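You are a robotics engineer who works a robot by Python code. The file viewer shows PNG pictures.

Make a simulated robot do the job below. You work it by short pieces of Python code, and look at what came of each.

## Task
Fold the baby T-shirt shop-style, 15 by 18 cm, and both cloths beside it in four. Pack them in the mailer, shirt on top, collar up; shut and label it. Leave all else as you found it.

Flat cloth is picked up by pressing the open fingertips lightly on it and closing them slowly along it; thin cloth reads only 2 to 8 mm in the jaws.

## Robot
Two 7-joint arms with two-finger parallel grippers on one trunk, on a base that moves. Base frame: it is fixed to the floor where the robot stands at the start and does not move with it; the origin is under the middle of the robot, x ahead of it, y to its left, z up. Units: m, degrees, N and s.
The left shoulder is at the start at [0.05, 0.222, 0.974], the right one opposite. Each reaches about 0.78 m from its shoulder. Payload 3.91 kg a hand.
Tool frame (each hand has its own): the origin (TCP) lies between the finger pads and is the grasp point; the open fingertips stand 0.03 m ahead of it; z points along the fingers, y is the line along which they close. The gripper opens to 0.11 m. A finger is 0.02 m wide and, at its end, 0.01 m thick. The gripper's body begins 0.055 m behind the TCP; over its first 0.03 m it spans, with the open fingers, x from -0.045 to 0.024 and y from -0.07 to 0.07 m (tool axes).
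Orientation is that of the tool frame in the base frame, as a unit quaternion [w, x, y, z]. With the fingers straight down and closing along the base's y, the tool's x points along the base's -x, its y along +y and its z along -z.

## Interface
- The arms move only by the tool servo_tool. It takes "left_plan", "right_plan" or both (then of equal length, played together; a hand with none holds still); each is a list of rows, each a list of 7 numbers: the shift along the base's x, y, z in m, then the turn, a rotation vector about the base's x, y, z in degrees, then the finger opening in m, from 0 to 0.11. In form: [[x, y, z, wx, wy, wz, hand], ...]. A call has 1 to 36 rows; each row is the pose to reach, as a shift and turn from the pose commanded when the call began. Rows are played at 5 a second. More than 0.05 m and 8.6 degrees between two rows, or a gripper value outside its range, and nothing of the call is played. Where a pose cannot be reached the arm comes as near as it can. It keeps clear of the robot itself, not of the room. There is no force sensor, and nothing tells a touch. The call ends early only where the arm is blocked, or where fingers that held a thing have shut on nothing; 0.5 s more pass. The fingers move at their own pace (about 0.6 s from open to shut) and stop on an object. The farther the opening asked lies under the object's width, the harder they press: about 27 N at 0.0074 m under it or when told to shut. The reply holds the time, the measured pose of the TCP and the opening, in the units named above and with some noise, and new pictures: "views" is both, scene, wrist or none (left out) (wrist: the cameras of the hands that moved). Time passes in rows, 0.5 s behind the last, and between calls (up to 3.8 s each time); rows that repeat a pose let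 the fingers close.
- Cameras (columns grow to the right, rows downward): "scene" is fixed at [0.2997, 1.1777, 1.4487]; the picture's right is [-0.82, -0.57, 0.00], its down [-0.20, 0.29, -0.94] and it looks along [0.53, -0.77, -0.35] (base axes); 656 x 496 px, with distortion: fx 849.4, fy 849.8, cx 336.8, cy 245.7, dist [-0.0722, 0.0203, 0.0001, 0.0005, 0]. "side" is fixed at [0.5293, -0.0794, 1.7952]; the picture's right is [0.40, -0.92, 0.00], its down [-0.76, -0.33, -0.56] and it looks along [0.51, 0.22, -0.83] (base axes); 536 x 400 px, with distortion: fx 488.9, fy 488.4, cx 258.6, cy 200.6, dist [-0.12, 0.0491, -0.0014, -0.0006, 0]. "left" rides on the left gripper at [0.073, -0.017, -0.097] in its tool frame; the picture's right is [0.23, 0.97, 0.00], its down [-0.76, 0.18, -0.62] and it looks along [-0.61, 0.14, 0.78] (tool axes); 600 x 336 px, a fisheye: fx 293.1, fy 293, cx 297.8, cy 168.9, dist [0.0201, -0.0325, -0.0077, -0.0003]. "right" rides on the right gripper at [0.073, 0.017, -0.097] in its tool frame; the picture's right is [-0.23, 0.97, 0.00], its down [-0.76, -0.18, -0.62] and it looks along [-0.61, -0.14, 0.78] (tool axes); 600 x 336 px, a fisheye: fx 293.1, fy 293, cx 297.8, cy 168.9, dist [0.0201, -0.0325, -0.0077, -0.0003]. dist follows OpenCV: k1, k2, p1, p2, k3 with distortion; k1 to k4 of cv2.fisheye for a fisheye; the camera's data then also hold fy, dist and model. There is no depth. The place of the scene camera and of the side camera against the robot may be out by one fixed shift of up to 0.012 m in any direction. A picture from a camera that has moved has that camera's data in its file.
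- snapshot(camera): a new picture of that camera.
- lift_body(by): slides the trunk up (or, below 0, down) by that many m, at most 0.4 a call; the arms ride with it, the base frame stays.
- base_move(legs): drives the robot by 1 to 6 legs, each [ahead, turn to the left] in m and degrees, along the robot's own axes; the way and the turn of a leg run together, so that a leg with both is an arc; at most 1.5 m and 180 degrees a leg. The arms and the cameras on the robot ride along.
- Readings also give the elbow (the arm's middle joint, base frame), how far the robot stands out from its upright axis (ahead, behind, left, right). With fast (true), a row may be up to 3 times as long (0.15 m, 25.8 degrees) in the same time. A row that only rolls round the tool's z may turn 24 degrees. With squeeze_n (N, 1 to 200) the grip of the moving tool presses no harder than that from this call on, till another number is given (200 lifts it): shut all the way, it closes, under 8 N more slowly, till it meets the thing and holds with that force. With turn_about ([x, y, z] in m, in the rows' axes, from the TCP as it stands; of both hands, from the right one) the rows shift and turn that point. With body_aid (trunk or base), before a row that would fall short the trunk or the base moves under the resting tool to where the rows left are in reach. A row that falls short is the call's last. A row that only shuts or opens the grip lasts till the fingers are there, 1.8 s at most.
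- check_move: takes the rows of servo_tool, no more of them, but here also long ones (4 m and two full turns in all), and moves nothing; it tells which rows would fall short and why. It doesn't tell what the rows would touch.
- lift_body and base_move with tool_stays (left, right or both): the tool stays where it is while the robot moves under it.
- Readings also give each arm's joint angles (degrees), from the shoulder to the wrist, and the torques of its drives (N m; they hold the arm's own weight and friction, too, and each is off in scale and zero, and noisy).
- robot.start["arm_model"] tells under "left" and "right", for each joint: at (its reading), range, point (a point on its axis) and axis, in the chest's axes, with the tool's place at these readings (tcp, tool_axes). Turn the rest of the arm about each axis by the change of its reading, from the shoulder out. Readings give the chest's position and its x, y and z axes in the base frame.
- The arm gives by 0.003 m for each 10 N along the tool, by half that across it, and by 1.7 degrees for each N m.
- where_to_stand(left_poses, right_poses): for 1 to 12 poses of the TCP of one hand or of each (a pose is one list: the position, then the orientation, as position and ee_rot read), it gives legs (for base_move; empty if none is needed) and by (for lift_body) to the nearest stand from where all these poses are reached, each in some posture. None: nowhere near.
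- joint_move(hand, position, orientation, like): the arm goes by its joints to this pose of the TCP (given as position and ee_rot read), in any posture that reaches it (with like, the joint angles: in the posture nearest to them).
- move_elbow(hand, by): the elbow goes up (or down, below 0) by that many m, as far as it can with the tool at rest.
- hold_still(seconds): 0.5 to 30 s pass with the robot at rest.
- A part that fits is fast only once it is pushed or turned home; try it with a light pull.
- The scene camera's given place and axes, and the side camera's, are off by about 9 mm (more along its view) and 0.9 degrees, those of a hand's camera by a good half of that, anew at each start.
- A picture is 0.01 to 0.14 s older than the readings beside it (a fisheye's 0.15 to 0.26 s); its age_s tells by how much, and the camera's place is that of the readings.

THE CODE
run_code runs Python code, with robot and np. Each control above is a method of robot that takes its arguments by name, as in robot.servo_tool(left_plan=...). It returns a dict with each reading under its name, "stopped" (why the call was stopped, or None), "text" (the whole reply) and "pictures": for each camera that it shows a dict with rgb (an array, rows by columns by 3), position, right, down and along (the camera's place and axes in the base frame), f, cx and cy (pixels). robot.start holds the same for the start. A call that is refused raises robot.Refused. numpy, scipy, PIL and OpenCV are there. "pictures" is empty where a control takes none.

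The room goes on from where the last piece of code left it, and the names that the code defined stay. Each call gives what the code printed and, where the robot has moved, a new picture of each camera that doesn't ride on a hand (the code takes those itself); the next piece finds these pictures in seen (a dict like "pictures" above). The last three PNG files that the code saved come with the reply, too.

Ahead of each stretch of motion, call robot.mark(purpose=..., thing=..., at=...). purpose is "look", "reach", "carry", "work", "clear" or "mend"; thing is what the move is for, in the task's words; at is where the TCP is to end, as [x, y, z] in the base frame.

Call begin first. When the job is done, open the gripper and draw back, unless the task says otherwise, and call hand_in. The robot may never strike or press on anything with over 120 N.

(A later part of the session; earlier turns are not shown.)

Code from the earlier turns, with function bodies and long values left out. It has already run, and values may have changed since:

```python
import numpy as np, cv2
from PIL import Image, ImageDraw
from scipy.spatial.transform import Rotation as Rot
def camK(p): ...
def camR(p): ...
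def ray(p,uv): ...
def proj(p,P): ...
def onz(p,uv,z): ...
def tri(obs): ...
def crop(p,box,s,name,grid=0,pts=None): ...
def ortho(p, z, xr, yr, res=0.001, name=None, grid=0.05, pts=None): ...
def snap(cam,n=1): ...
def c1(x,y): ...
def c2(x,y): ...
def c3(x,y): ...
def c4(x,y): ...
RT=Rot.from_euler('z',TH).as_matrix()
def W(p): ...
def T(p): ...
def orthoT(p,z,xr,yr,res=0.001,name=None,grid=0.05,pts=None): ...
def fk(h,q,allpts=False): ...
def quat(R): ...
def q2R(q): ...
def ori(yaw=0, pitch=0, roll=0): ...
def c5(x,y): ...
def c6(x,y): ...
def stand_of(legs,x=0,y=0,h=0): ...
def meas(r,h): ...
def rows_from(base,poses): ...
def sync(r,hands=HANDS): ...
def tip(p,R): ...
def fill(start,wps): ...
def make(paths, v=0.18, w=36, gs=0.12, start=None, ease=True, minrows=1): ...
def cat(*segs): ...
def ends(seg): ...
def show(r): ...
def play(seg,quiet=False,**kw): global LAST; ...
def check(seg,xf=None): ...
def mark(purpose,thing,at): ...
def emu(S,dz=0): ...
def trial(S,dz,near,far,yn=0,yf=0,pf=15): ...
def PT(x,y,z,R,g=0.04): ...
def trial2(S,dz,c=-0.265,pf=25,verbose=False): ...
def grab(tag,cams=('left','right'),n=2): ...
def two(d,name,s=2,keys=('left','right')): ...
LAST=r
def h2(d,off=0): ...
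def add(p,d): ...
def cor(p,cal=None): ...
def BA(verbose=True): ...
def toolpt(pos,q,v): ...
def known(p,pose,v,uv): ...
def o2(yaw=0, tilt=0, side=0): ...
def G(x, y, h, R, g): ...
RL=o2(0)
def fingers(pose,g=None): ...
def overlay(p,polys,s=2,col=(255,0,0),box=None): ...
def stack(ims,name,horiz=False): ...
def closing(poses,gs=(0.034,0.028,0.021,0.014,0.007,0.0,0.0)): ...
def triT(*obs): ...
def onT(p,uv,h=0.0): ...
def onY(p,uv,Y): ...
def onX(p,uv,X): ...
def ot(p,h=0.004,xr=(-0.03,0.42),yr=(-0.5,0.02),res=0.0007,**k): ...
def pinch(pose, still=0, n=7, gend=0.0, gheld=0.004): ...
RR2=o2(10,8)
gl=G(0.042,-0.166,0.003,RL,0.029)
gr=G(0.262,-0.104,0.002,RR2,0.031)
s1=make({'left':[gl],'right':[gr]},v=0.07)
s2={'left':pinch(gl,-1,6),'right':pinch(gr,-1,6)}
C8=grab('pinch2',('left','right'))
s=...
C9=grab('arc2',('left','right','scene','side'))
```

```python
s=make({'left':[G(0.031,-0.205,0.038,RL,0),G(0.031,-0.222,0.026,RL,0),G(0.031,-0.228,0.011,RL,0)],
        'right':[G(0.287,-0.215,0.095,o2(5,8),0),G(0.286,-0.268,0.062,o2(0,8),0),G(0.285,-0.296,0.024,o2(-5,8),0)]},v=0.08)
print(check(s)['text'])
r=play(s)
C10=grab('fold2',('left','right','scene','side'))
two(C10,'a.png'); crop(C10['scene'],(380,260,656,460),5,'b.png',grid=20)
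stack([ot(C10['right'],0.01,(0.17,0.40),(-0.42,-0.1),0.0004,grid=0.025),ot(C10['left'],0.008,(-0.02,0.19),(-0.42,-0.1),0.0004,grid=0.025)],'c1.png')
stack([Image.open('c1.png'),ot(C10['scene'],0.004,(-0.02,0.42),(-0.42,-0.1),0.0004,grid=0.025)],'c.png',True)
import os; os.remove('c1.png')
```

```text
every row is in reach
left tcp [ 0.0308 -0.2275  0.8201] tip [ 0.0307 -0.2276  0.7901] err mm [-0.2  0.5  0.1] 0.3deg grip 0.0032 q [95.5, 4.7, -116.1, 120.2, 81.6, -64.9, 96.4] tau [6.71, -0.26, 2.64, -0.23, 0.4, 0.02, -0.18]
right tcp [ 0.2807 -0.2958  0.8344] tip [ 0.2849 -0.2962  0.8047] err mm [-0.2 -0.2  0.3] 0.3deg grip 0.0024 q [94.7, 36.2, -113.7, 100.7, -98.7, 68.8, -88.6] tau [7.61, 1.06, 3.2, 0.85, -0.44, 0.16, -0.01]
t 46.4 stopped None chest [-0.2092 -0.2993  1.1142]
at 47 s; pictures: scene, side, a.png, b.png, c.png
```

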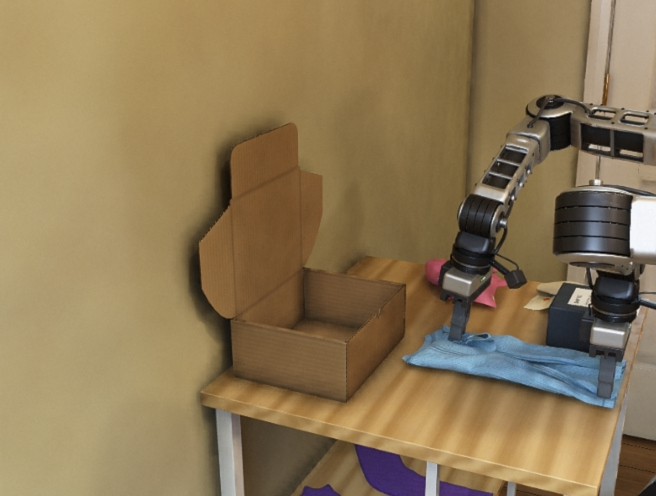

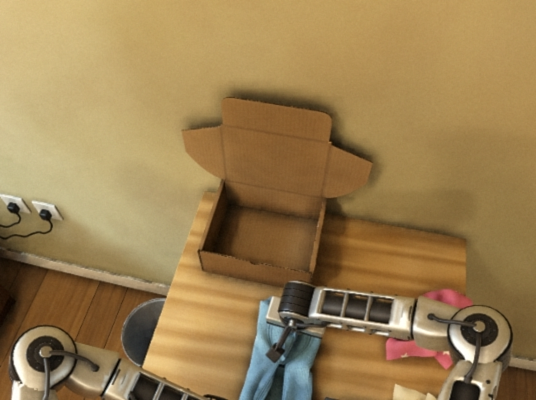

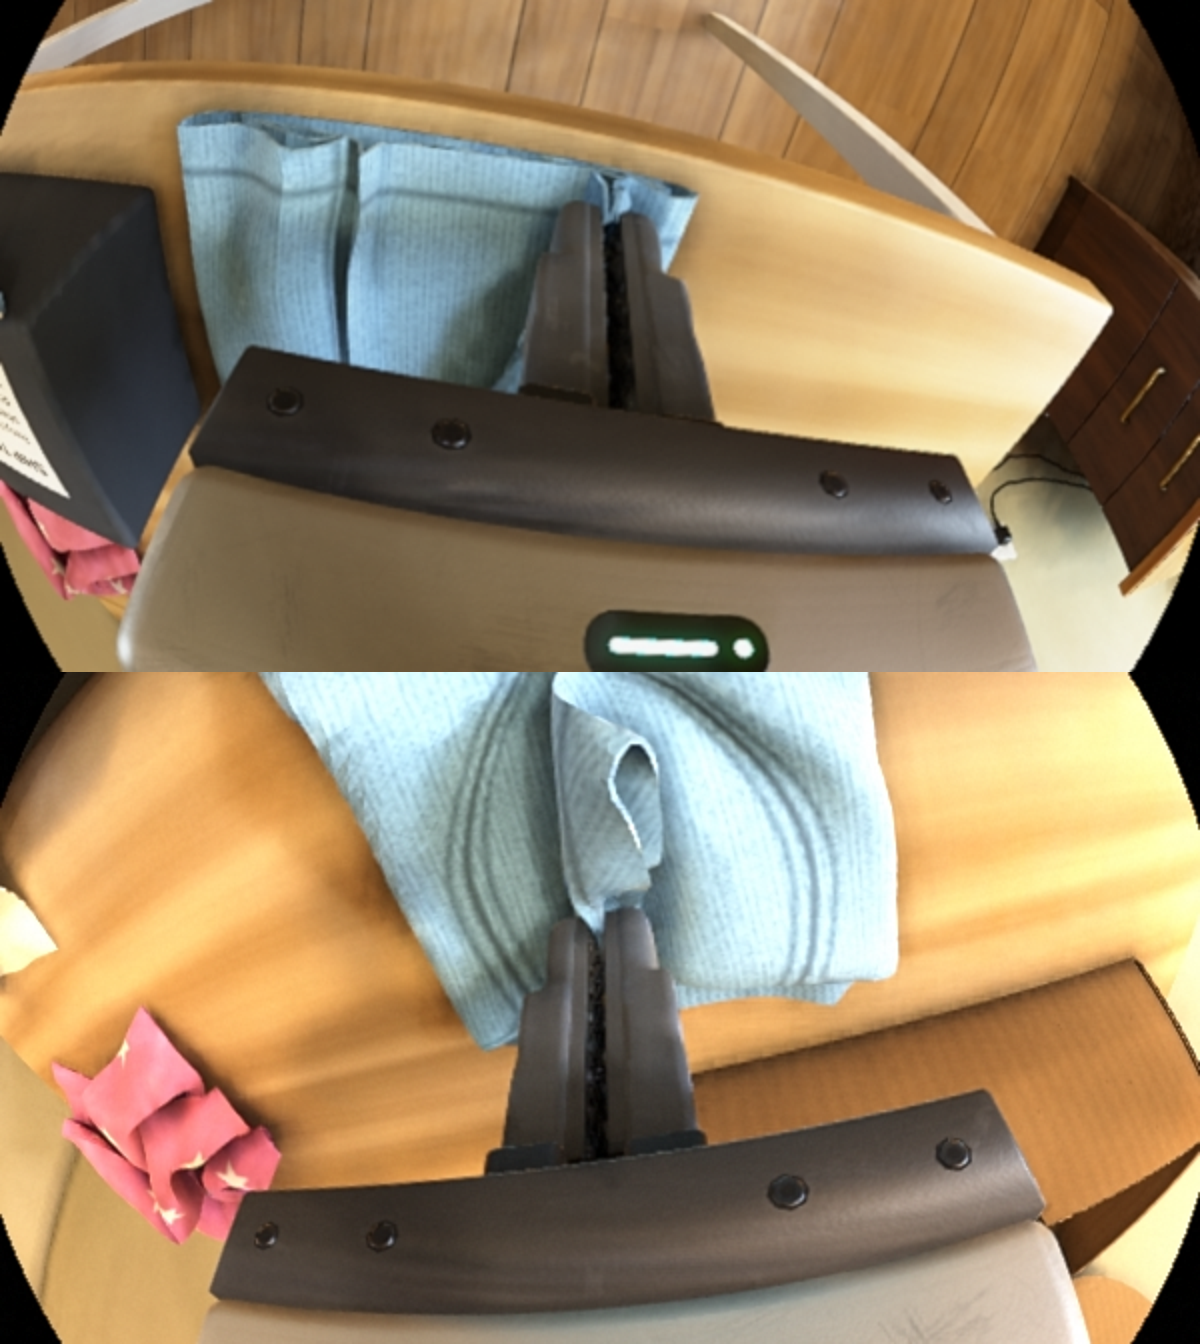

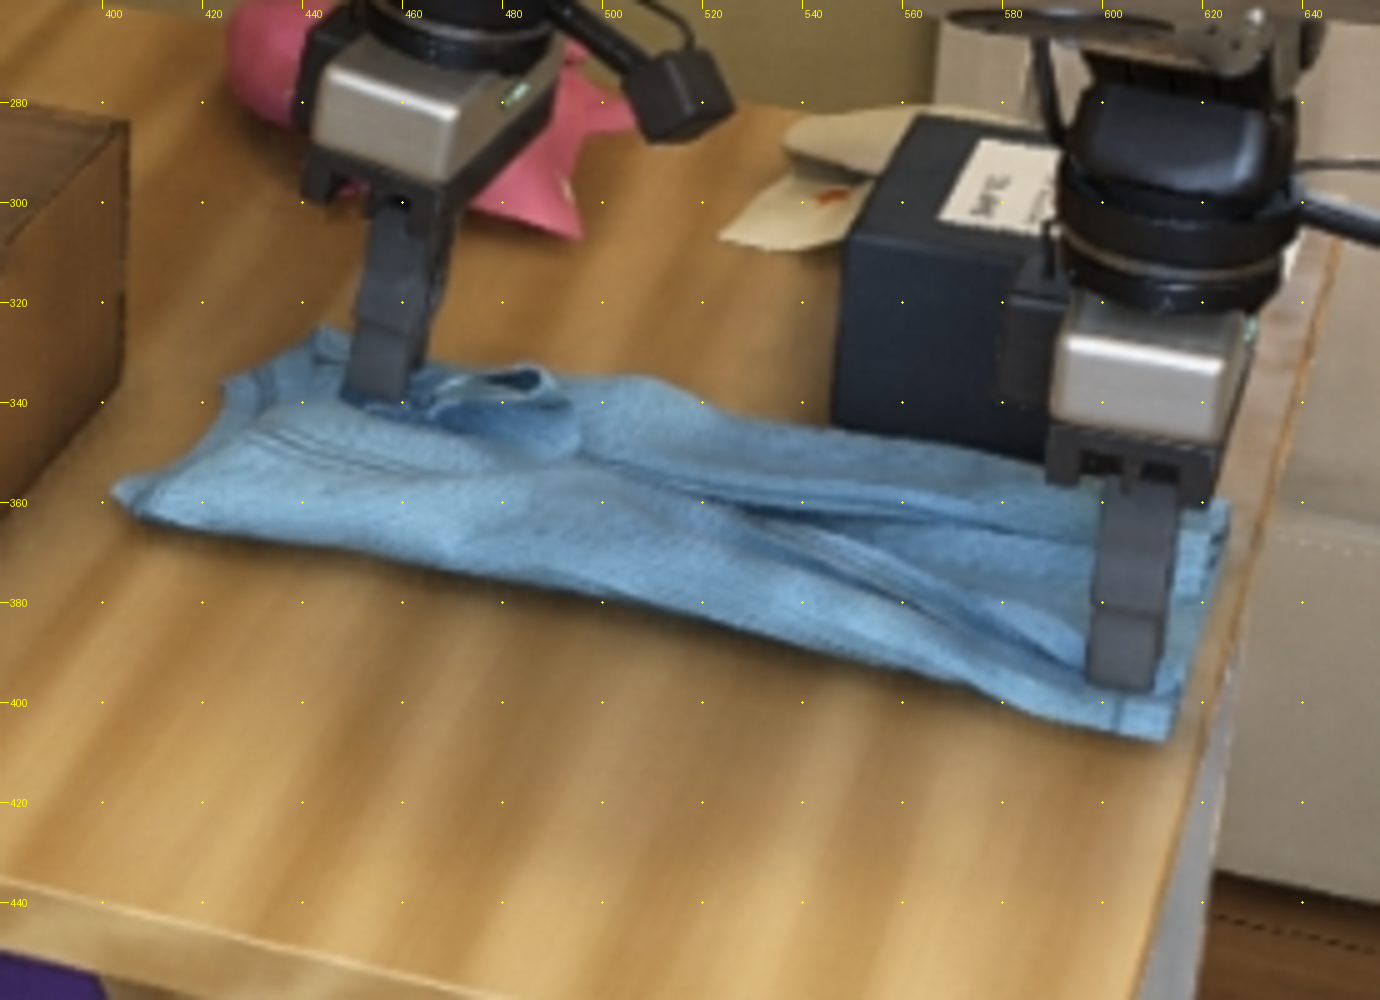

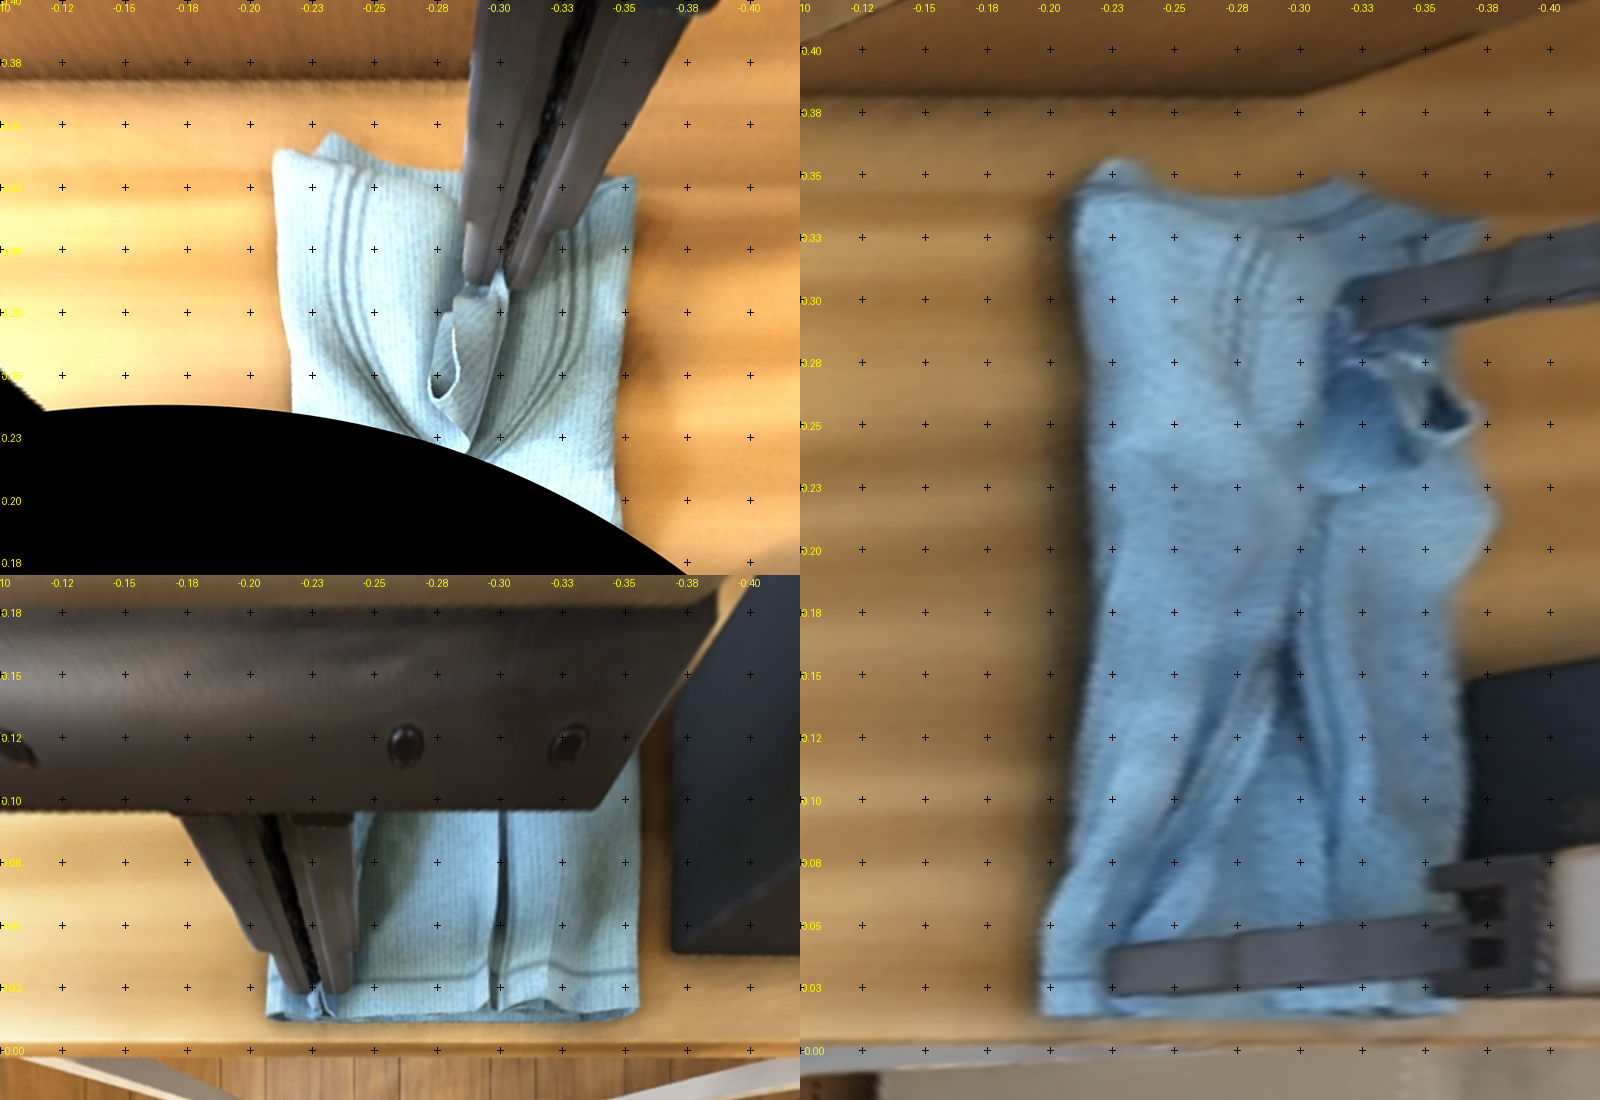

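```python
RR3=o2(-5,8)
mark('clear','baby T-shirt',G(0.06,-0.24,0.09,RL,0.036)[0])
s=make({'left':[G(0.031,-0.246,0.0105,RL,0.036),G(0.031,-0.262,0.012,RL,0.036),G(0.036,-0.266,0.04,RL,0.036),G(0.075,-0.235,0.11,o2(-15),0.036)],
        'right':[G(0.285,-0.315,0.022,RR3,0.04),G(0.283,-0.345,0.022,RR3,0.04),G(0.283,-0.352,0.05,RR3,0.04),G(0.29,-0.36,0.11,o2(-22,3),0.036)]},v=[0.04,0.05,0.08,0.14],gs=0.07)
print(check(s)['text'])
r=play(s)
C11=grab('rel2',('left','right','scene','side'))
two(C11,'a.png'); crop(C11['scene'],(380,260,656,460),5,'b.png',grid=20)
stack([ot(C11['left'],0.008,(-0.02,0.40),(-0.42,-0.14),0.0005,grid=0.025),ot(C11['right'],0.01,(-0.02,0.40),(-0.42,-0.14),0.0005,grid=0.025),ot(C11['side'],0.008,(-0.02,0.40),(-0.42,-0.14),0.0005,grid=0.025)],'c.png',True)
```

```text
every row is in reach
left tcp [ 0.0744 -0.2348  0.9189] tip [ 0.0744 -0.235   0.8889] err mm [-0.6  0.2 -0.1] 0.4deg grip 0.0364 q [103.9, 7.3, -102.2, 114.4, 98.6, -74.7, 69.8] tau [7.15, 0.39, 3.02, -0.83, 0.28, -0.03, -0.07]
right tcp [ 0.2884 -0.3587  0.92  ] tip [ 0.2898 -0.3594  0.89  ] err mm [-0.2  0.7  0.5] 0.2deg grip 0.0372 q [105.1, 48.6, -110.2, 104.3, -85.4, 79.6, -84.4] tau [7.01, -0.39, 3.44, 0.41, -0.29, 0.08, -0.1]
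t 49.4 stopped None chest [-0.2092 -0.2995  1.113 ]
at 49 s; pictures: scene, side, a.png, b.png, c.png
```

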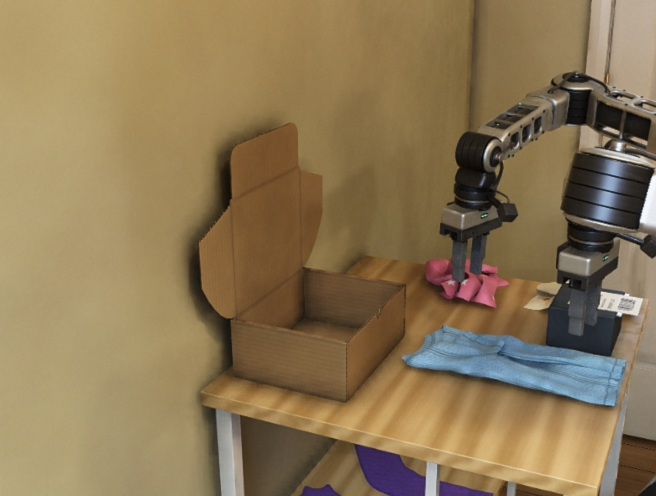

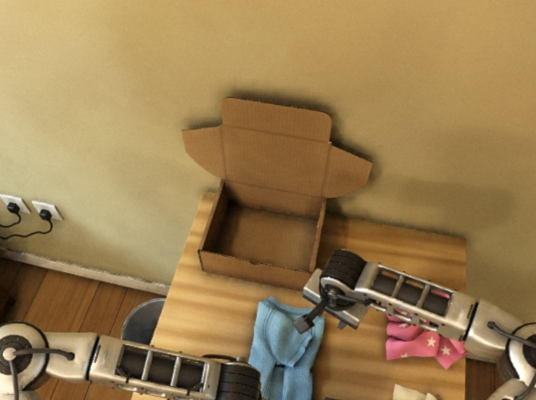

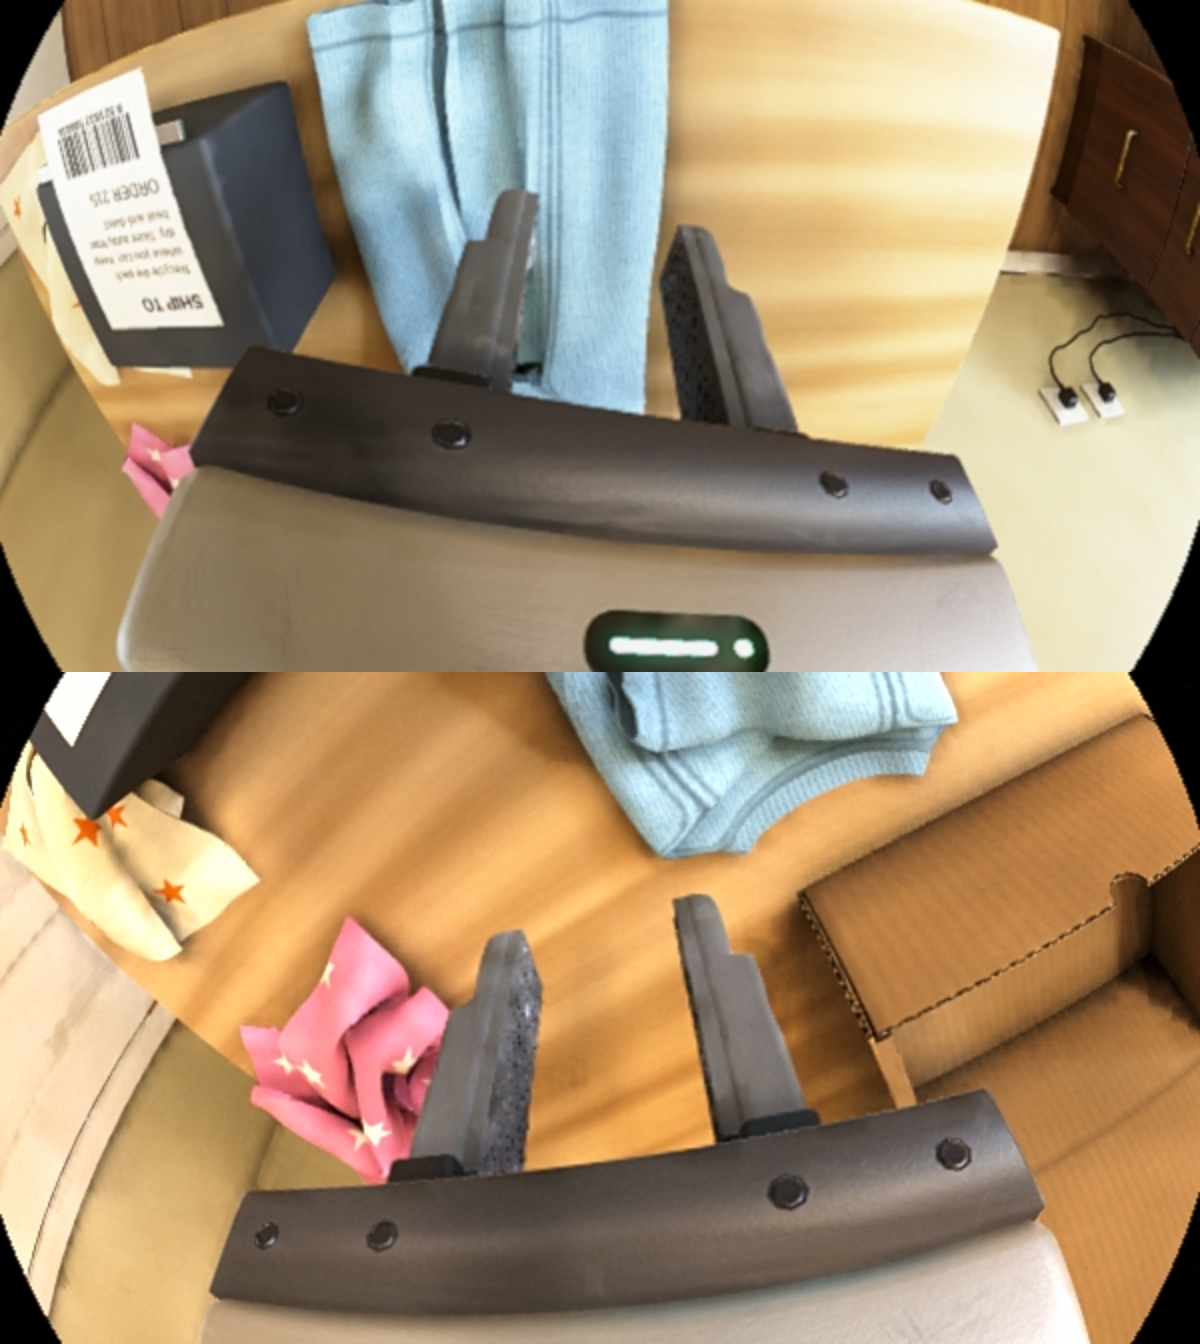

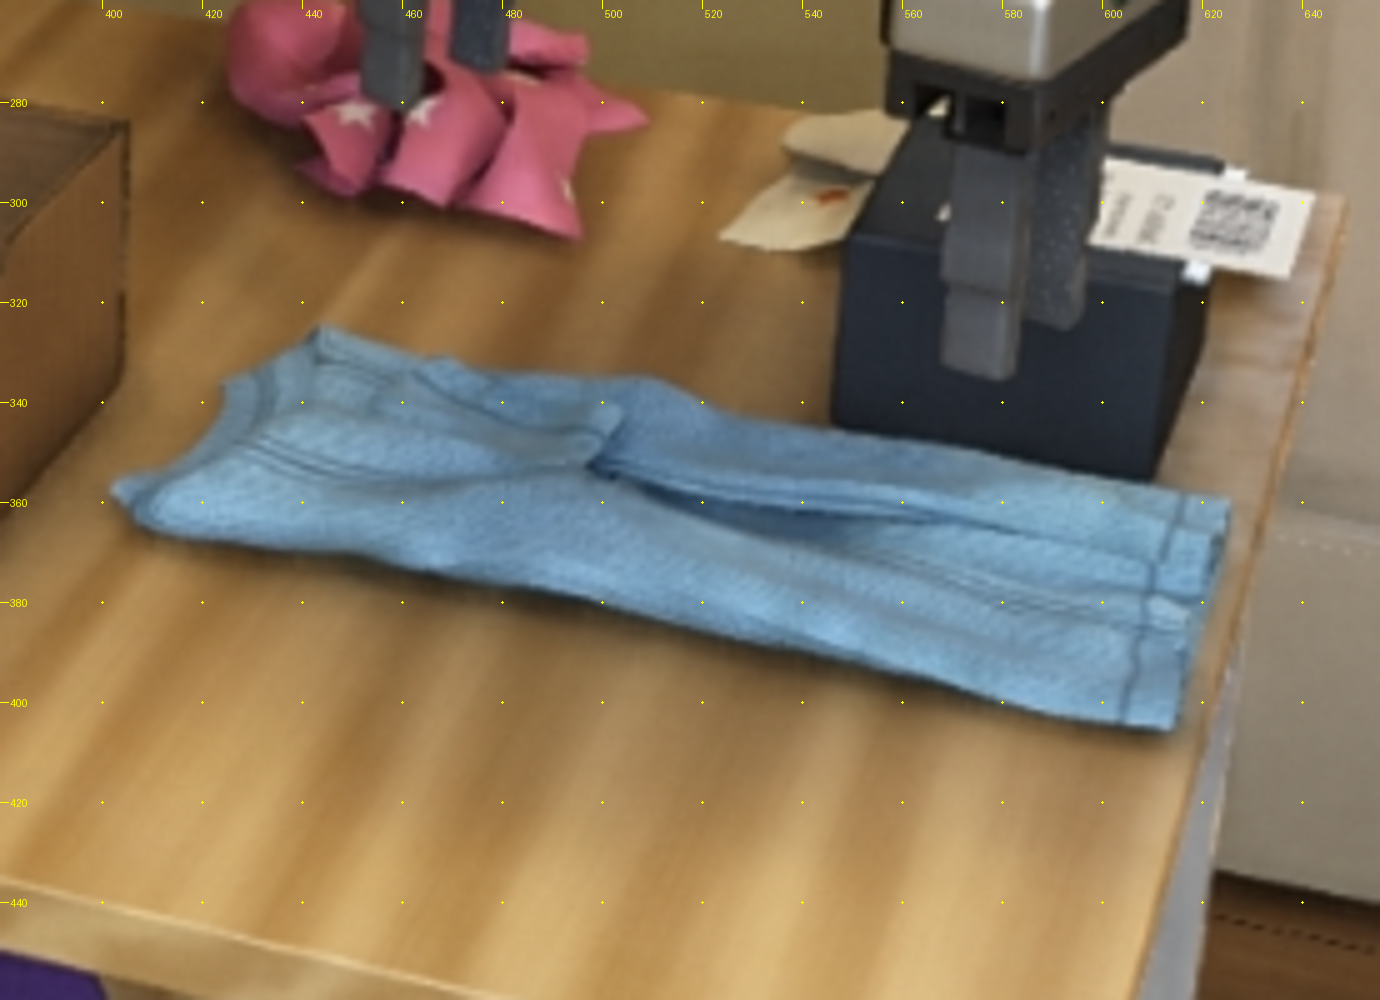

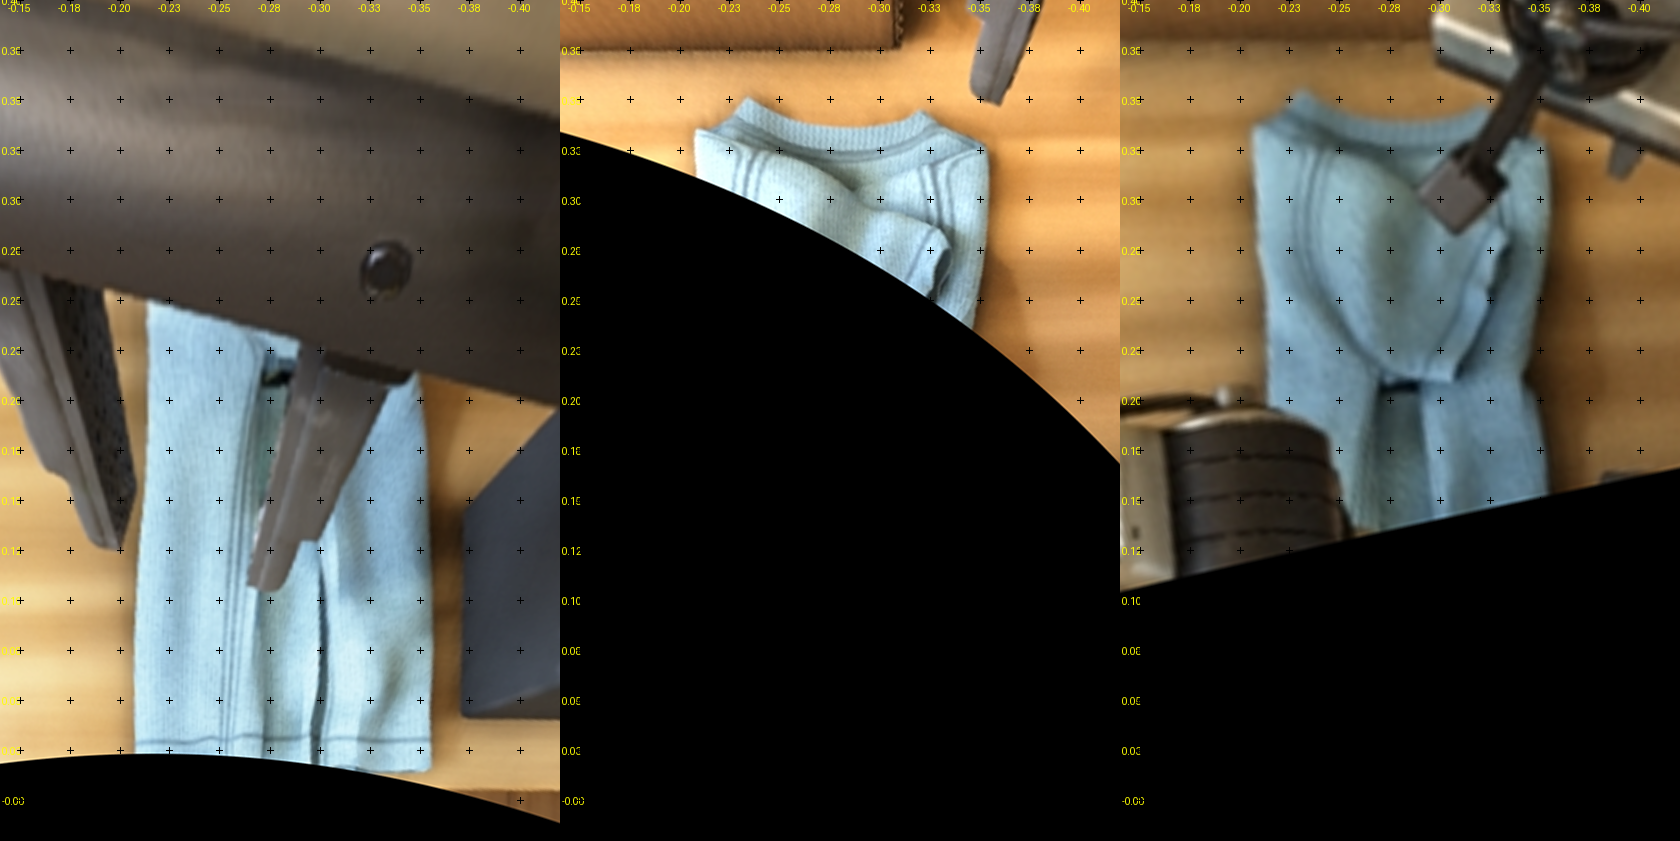

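```python
p=cor(C11['left']); P,R=np.array(LAST['left_position']),q2R(LAST['left_ee_rot'])
for uv in [(125,173),(479,226),(95,232),(498,275),(60,320)]:
    d=ray(p,uv)[0]@R; o=(p['position']-P)@R
    print(uv,'z=-.055',o+d*(-0.055-o[2])/d[2],'x=.024',o+d*(0.024-o[0])/d[0])
RL4=o2(-90,10); RR4=o2(-90,-17)
gl=G(0.312,-0.227,0.0055,RL4,0.033); gr=G(0.304,-0.336,0.005,RR4,0.033)
s1=make({'left':[G(0.2,-0.2,0.11,o2(-55,6),0.034),G(0.305,-0.224,0.05,RL4,0.033)],'right':[G(0.295,-0.355,0.10,o2(-60,-10),0.034),G(0.302,-0.338,0.05,RR4,0.033)]},v=0.18)
s2=make({'left':[gl,G(0.27,-0.227,0.07,RL4,0),G(0.18,-0.227,0.118,RL4,0),G(0.09,-0.227,0.08,RL4,0),G(0.05,-0.227,0.025,RL4,0),G(0.0,-0.227,0.025,RL4,0.04),G(0.0,-0.227,0.1,RL4,0.04)],
         'right':[gr,G(0.265,-0.336,0.07,RR4,0),G(0.18,-0.336,0.112,RR4,0),G(0.095,-0.336,0.08,RR4,0),G(0.058,-0.336,0.025,RR4,0),G(0.01,-0.336,0.025,RR4,0.04),G(0.01,-0.336,0.1,RR4,0.04)]},start=ends(s1))
print(len(s1['left']),len(s2['left'])); print(check(cat(s1,s2))['text'])
```

```text
(125, 173) z=-.055 [ 0.0228 -0.0536 -0.055 ] x=.024 [ 0.024  -0.0528 -0.0562]
(479, 226) z=-.055 [ 0.0235  0.0516 -0.055 ] x=.024 [ 0.024   0.0509 -0.0555]
(95, 232) z=-.055 [-0.0086 -0.0723 -0.055 ] x=.024 [ 0.024  -0.0522 -0.0751]
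(498, 275) z=-.055 [-0.0072  0.0933 -0.055 ] x=.024 [ 0.024   0.0492 -0.0746]
(60, 320) z=-.055 [-0.192  -0.1856 -0.055 ] x=.024 [ 0.024  -0.0521 -0.0963]
12 16
right hand would fall short: row 22, 23, 24, 25, 26, 27, 28 (row 22: joint 4 at its end (1 is at the shoulder); short by 0.027 m and 0.0 degrees; the last pose is in reach with the trunk moved by -0.2 m; with body_aid the robot looks for a place from which the rows are in reach)
at 49 s; pictures: scene, side
```

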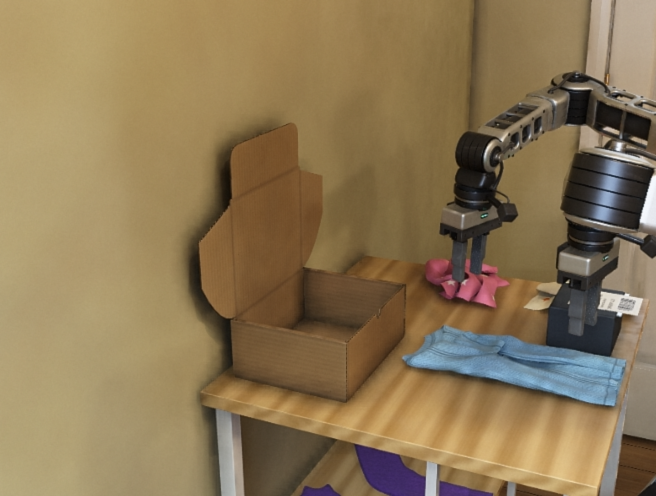

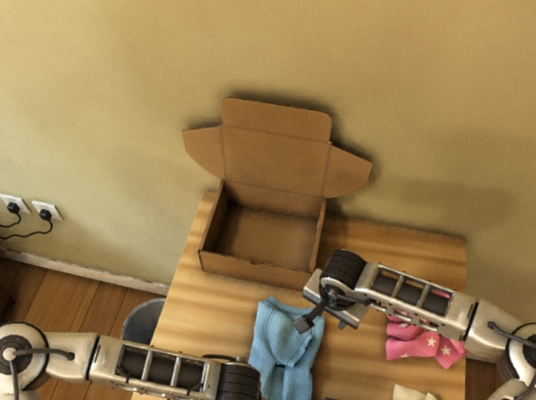

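```python
def cur_stand():
    c=T(LAST['chest position']); ax=np.array(LAST['chest axes'][0])@RT
    return c[0],c[1],np.degrees(np.arctan2(ax[1],ax[0])),c[2]
def emu2(S,z=None):
    cx,cy,ch,cz=cur_stand(); z=cz if z is None else z
    Rr=Rot.from_euler('z',ch-S[2],degrees=True).as_matrix()
    return lambda q:(Rr@(q[0]-np.array([S[0],S[1],z]))+np.array([cx,cy,cz]),Rr@q[1],q[2])
print(cur_stand())
for hd in [5,0,-5,-10]:
    print(hd,check(cat(s1,s2),emu2((-0.209,-0.299,hd)))['text'][:400])
```

```text
(np.float64(-0.20915685750757232), np.float64(-0.2994615483790149), np.float64(19.854533734555872), np.float64(1.113))
5 left hand would fall short: row 28 (row 28: joint 4 at its end (1 is at the shoulder); short by 0.027 m and 0.0 degrees; the last pose is in reach with the trunk moved by 0.05 m; with body_aid the robot looks for a place from which the rows are in reach)
right hand would fall short: row 25, 26, 27, 28 (row 25: joint 4 at its end (1 is at the shoulder); short by 0.006 m and 0.0 degrees; the last po
0 left hand would fall short: row 26, 27, 28 (row 26: joint 4 at its end (1 is at the shoulder); short by 0.011 m and 0.0 degrees; the last pose is in reach with the trunk moved by 0.1 m; with body_aid the robot looks for a place from which the rows are in reach)
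right hand would fall short: row 27, 28 (row 27: joint 4 at its end (1 is at the shoulder); short by 0.02 m and 0.0 degrees; the last pose
-5 left hand would fall short: row 25, 26, 27, 28 (row 25: joint 4 at its end (1 is at the shoulder); short by 0.024 m and 0.0 degrees; the last pose is in reach with the trunk moved by -0.15 m; with body_aid the robot looks for a place from which the rows are in reach)
-10 left hand would fall short: row 24, 25, 26, 27, 28 (row 24: joint 4 at its end (1 is at the shoulder); short by 0.018 m and 0.0 degrees; the last pose is in reach with the trunk moved by -0.2 m; with body_aid the robot looks for a place from which the rows are in reach)
at 49 s; pictures: scene, side
```

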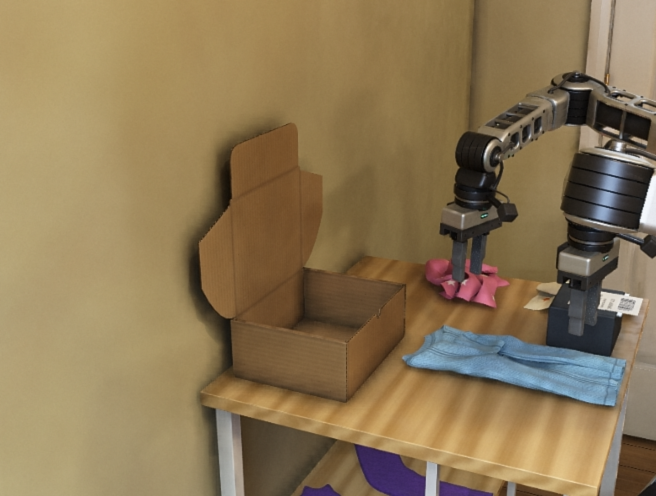

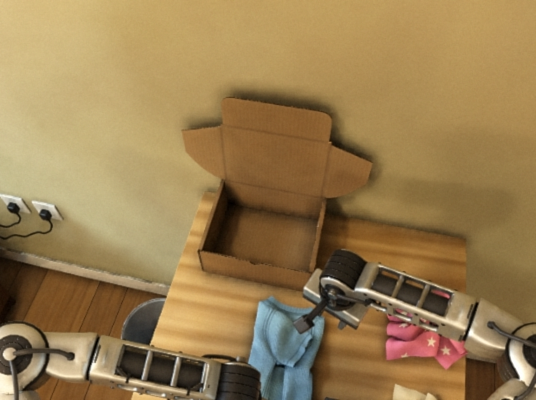

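```python
RL5=o2(-90,10,-14); RR5=o2(-90,-17,-14)
s2=make({'left':[gl,G(0.27,-0.227,0.07,RL4,0),G(0.18,-0.227,0.118,RL4,0),G(0.09,-0.227,0.08,RL4,0),G(0.045,-0.227,0.025,RL4,0),G(0.0,-0.227,0.025,RL5,0.04),G(0.01,-0.227,0.1,o2(-90,10,-18),0.04)],
         'right':[gr,G(0.265,-0.336,0.07,RR4,0),G(0.18,-0.336,0.112,RR4,0),G(0.095,-0.336,0.08,RR4,0),G(0.05,-0.336,0.025,RR4,0),G(0.005,-0.336,0.025,RR5,0.04),G(0.01,-0.336,0.1,o2(-90,-17,-18),0.04)]},start=ends(s1))
res={hd:check(cat(s1,s2),emu2((-0.209,-0.299,hd)))['text'][:300] for hd in [4,2,0]}; print(res)
if res[2].startswith('every'):
    mark('reach','baby T-shirt',gl[0])
    r=robot.base_move(legs=[[0,-18]],tool_stays='both'); LAST=r; show(r); sync(r); print(cur_stand())
```

```text
{4: 'every row is in reach', 2: 'every row is in reach', 0: 'every row is in reach'}
left tcp [ 0.0746 -0.2345  0.919 ] tip [ 0.0746 -0.2345  0.889 ] err mm [-0.4  0.5  0. ] 0.1deg grip 0.0364 q [106.0, 25.3, -105.4, 128.8, 96.4, -74.5, 83.6] tau [7.34, -0.29, 2.55, -0.72, 0.24, -0.04, -0.15]
right tcp [ 0.2889 -0.358   0.9192] tip [ 0.2903 -0.3587  0.8892] err mm [ 0.3  1.4 -0.3] 0.2deg grip 0.0372 q [100.2, 20.8, -105.5, 84.0, -82.1, 79.3, -94.6] tau [8.31, 0.92, 3.09, -0.12, -0.26, 0.13, -0.08]
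t 52.8 stopped None chest [-0.2091 -0.2994  1.1124]
(np.float64(-0.20913932083496312), np.float64(-0.29936309806101746), np.float64(1.9875537857315502), np.float64(1.1124))
at 53 s; pictures: scene, side
```

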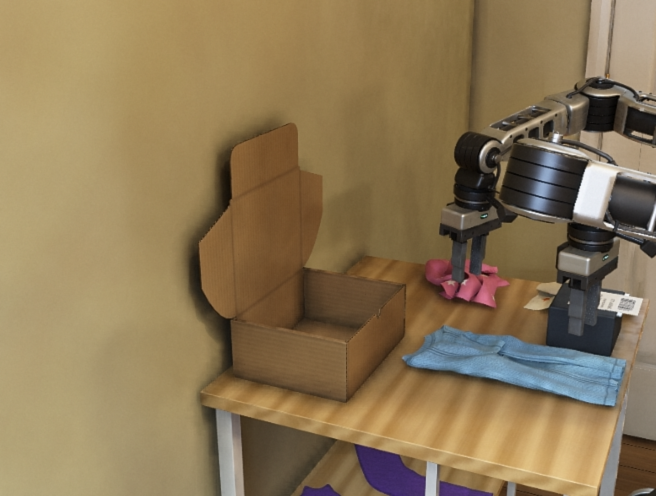

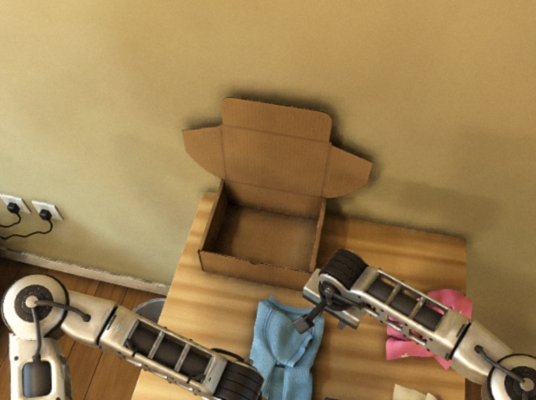

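```python
gl=G(0.314,-0.227,0.0055,RL4,0.033); gr=G(0.306,-0.336,0.005,RR4,0.033)
s1=make({'left':[G(0.2,-0.2,0.11,o2(-55,6),0.034),G(0.312,-0.226,0.04,RL4,0.033)],'right':[G(0.297,-0.352,0.095,o2(-60,-10),0.034),G(0.305,-0.337,0.04,RR4,0.033)]},v=0.18)
c=check(s1)['text']; print(c)
if c.startswith('every'):
    r=play(s1)
    D1=grab('pre3',('left','right','scene'))
    stack([overlay(D1['left'],fingers(G(0.314,-0.227,0.008,RL4,0.033)),3,box=(60,0,520,220)),overlay(D1['right'],fingers(G(0.306,-0.336,0.008,RR4,0.033)),3,box=(60,0,520,220))],'a.png')
```

```text
every row is in reach
left tcp [ 0.3115 -0.2209  0.8497] tip [ 0.3115 -0.2261  0.8202] err mm [-0.5 -0.2 -0.6] 0.1deg grip 0.0333 q [88.0, 19.6, -102.1, 72.1, 98.9, -69.5, -41.4] tau [11.16, -1.02, 2.9, -1.0, 0.34, 0.05, -0.16]
right tcp [ 0.3051 -0.3461  0.8508] tip [ 0.3052 -0.3371  0.8222] err mm [ 0.1 -0.3  0.2] 0.4deg grip 0.0343 q [89.1, 25.4, -104.4, 78.8, -76.8, 61.3, -39.1] tau [8.7, 1.15, 4.01, 1.03, -0.07, -0.1, -0.15]
t 55.8 stopped None chest [-0.2091 -0.2993  1.114 ]
at 56 s; pictures: scene, side, a.png
```

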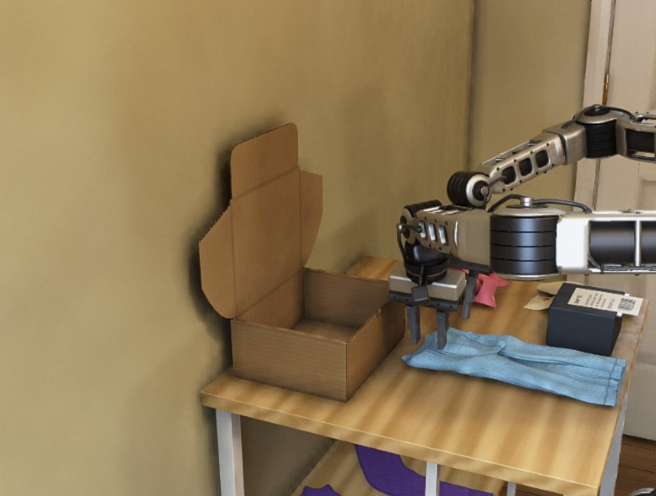

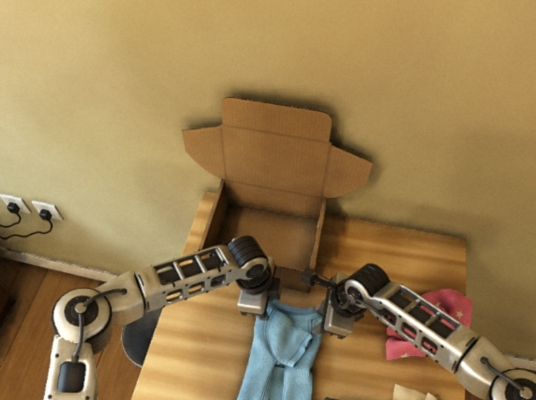

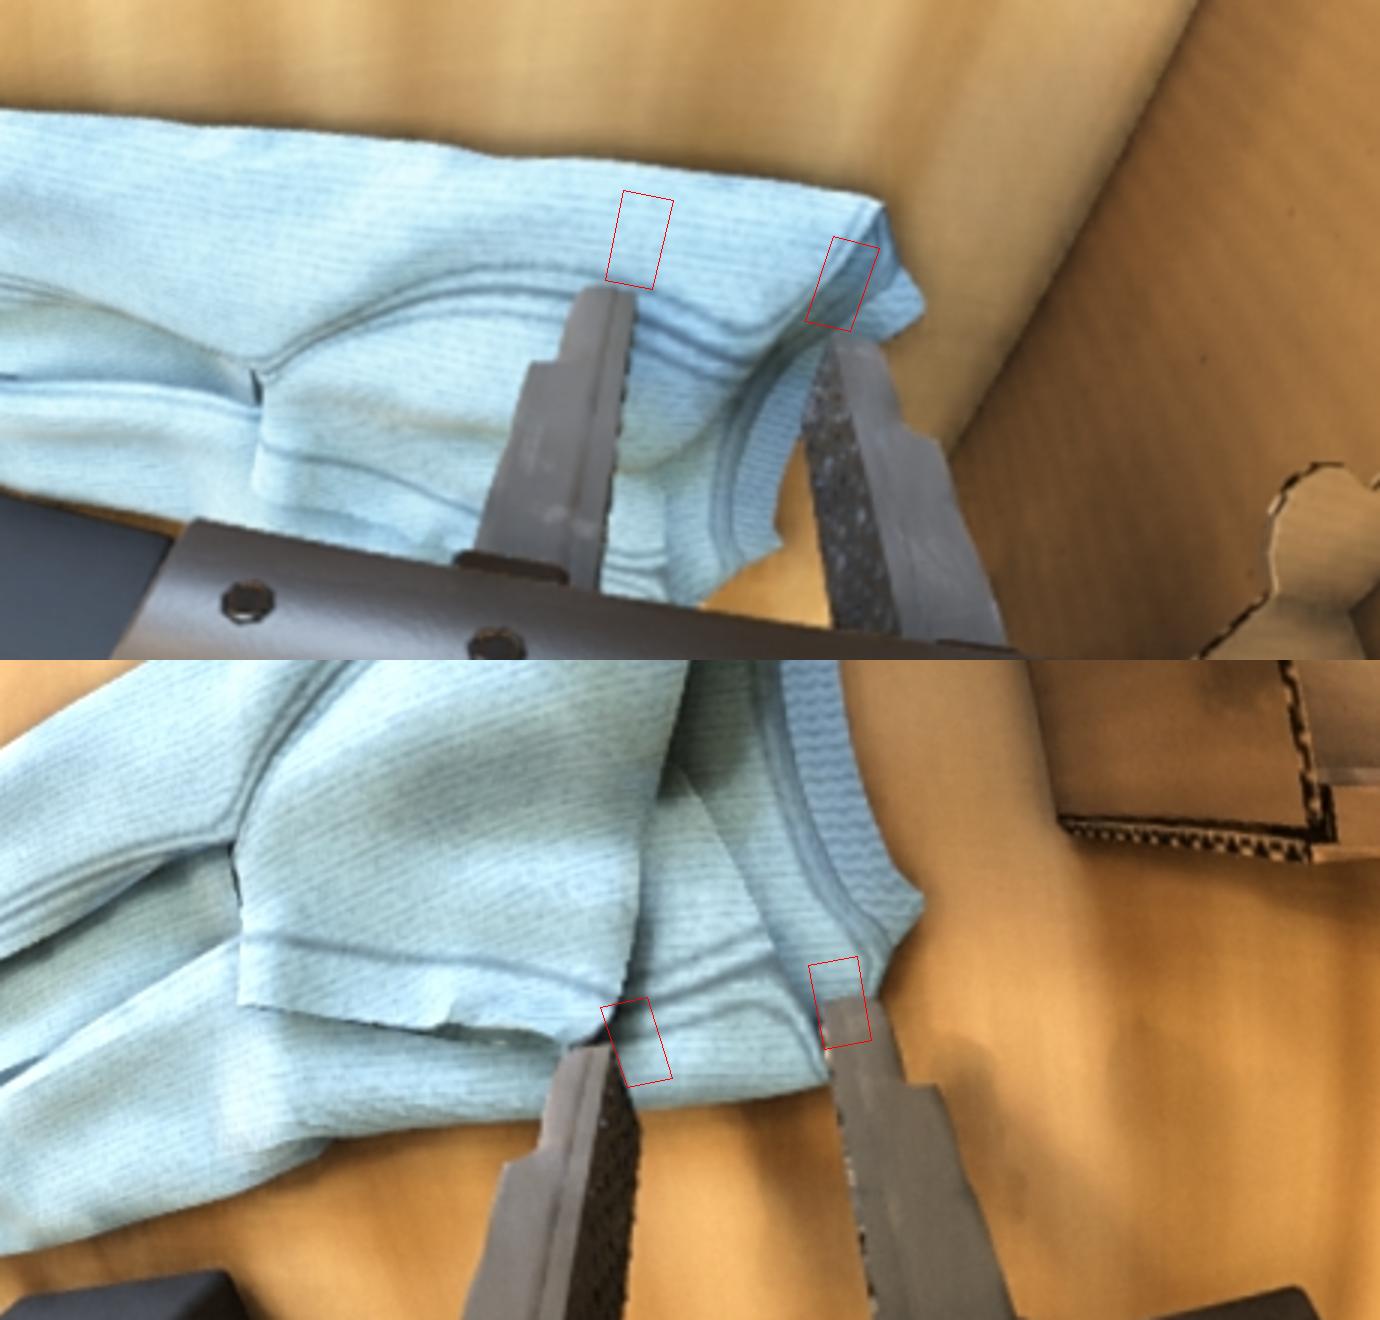

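```python
gl=G(0.309,-0.224,0.006,RL4,0.033); gr=G(0.299,-0.338,0.0055,RR4,0.033)
r=play(make({'left':[gl],'right':[gr]},v=0.06))
```

```text
left tcp [ 0.3089 -0.219   0.8174] tip [ 0.3089 -0.2242  0.7879] err mm [-0.1 -0.2  1.1] 0.1deg grip 0.0333 q [84.4, 19.3, -102.8, 70.7, 96.8, -66.9, -42.2] tau [10.02, -1.07, 2.09, -0.16, 0.1, -0.02, -0.13]
right tcp [ 0.2987 -0.3468  0.8165] tip [ 0.2987 -0.3378  0.7879] err mm [-0.3  0.   0.4] 0.3deg grip 0.0333 q [85.6, 25.0, -105.7, 78.3, -79.2, 58.0, -39.1] tau [8.57, 1.09, 3.47, 1.41, -0.11, -0.14, -0.01]
t 57.2 stopped None chest [-0.2094 -0.2994  1.114 ]
at 57 s; pictures: scene, side
```

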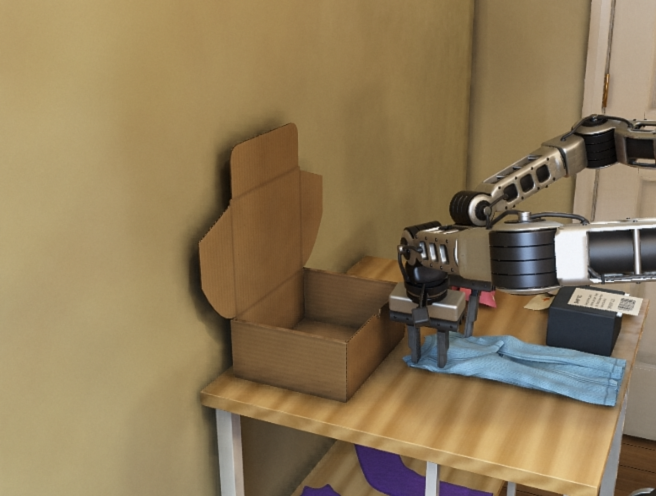

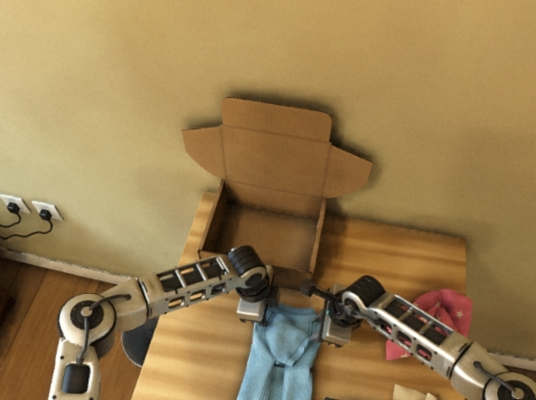

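```python
gl=G(0.309,-0.224,0.005,RL4,0.033); gr=G(0.299,-0.338,0.0038,RR4,0.033)
mark('work','baby T-shirt',G(0.05,-0.224,0.025,RL4,0)[0])
r=play({'left':pinch(gl,-1,7,gheld=0.007),'right':pinch(gr,-1,7,gheld=0.007)})
D2=grab('pinch3',('left','right','scene'))
stack([overlay(D2['left'],[],3,box=(60,0,520,220)),overlay(D2['right'],[],3,box=(60,0,520,220))],'a.png')
crop(D2['scene'],(380,280,560,400),7,'b.png')
```

```text
left tcp [ 0.2969 -0.2188  0.8168] tip [ 0.2969 -0.224   0.7873] err mm [0.9 0.  1.5] 0.3deg grip 0.0032 q [84.8, 21.0, -103.0, 74.8, 95.8, -66.5, -39.5] tau [8.83, -0.75, 1.89, -0.22, 0.29, -0.2, -0.06]
right tcp [ 0.2856 -0.3468  0.8152] tip [ 0.2857 -0.3378  0.7866] err mm [-0.4  0.   0.8] 0.5deg grip 0.0039 q [87.4, 26.2, -108.4, 82.5, -79.1, 55.8, -36.6] tau [7.25, 1.47, 2.94, 0.66, -0.07, 0.19, -0.06]
t 59.6 stopped None chest [-0.2095 -0.2994  1.1122]
at 60 s; pictures: scene, side, a.png, b.png
```

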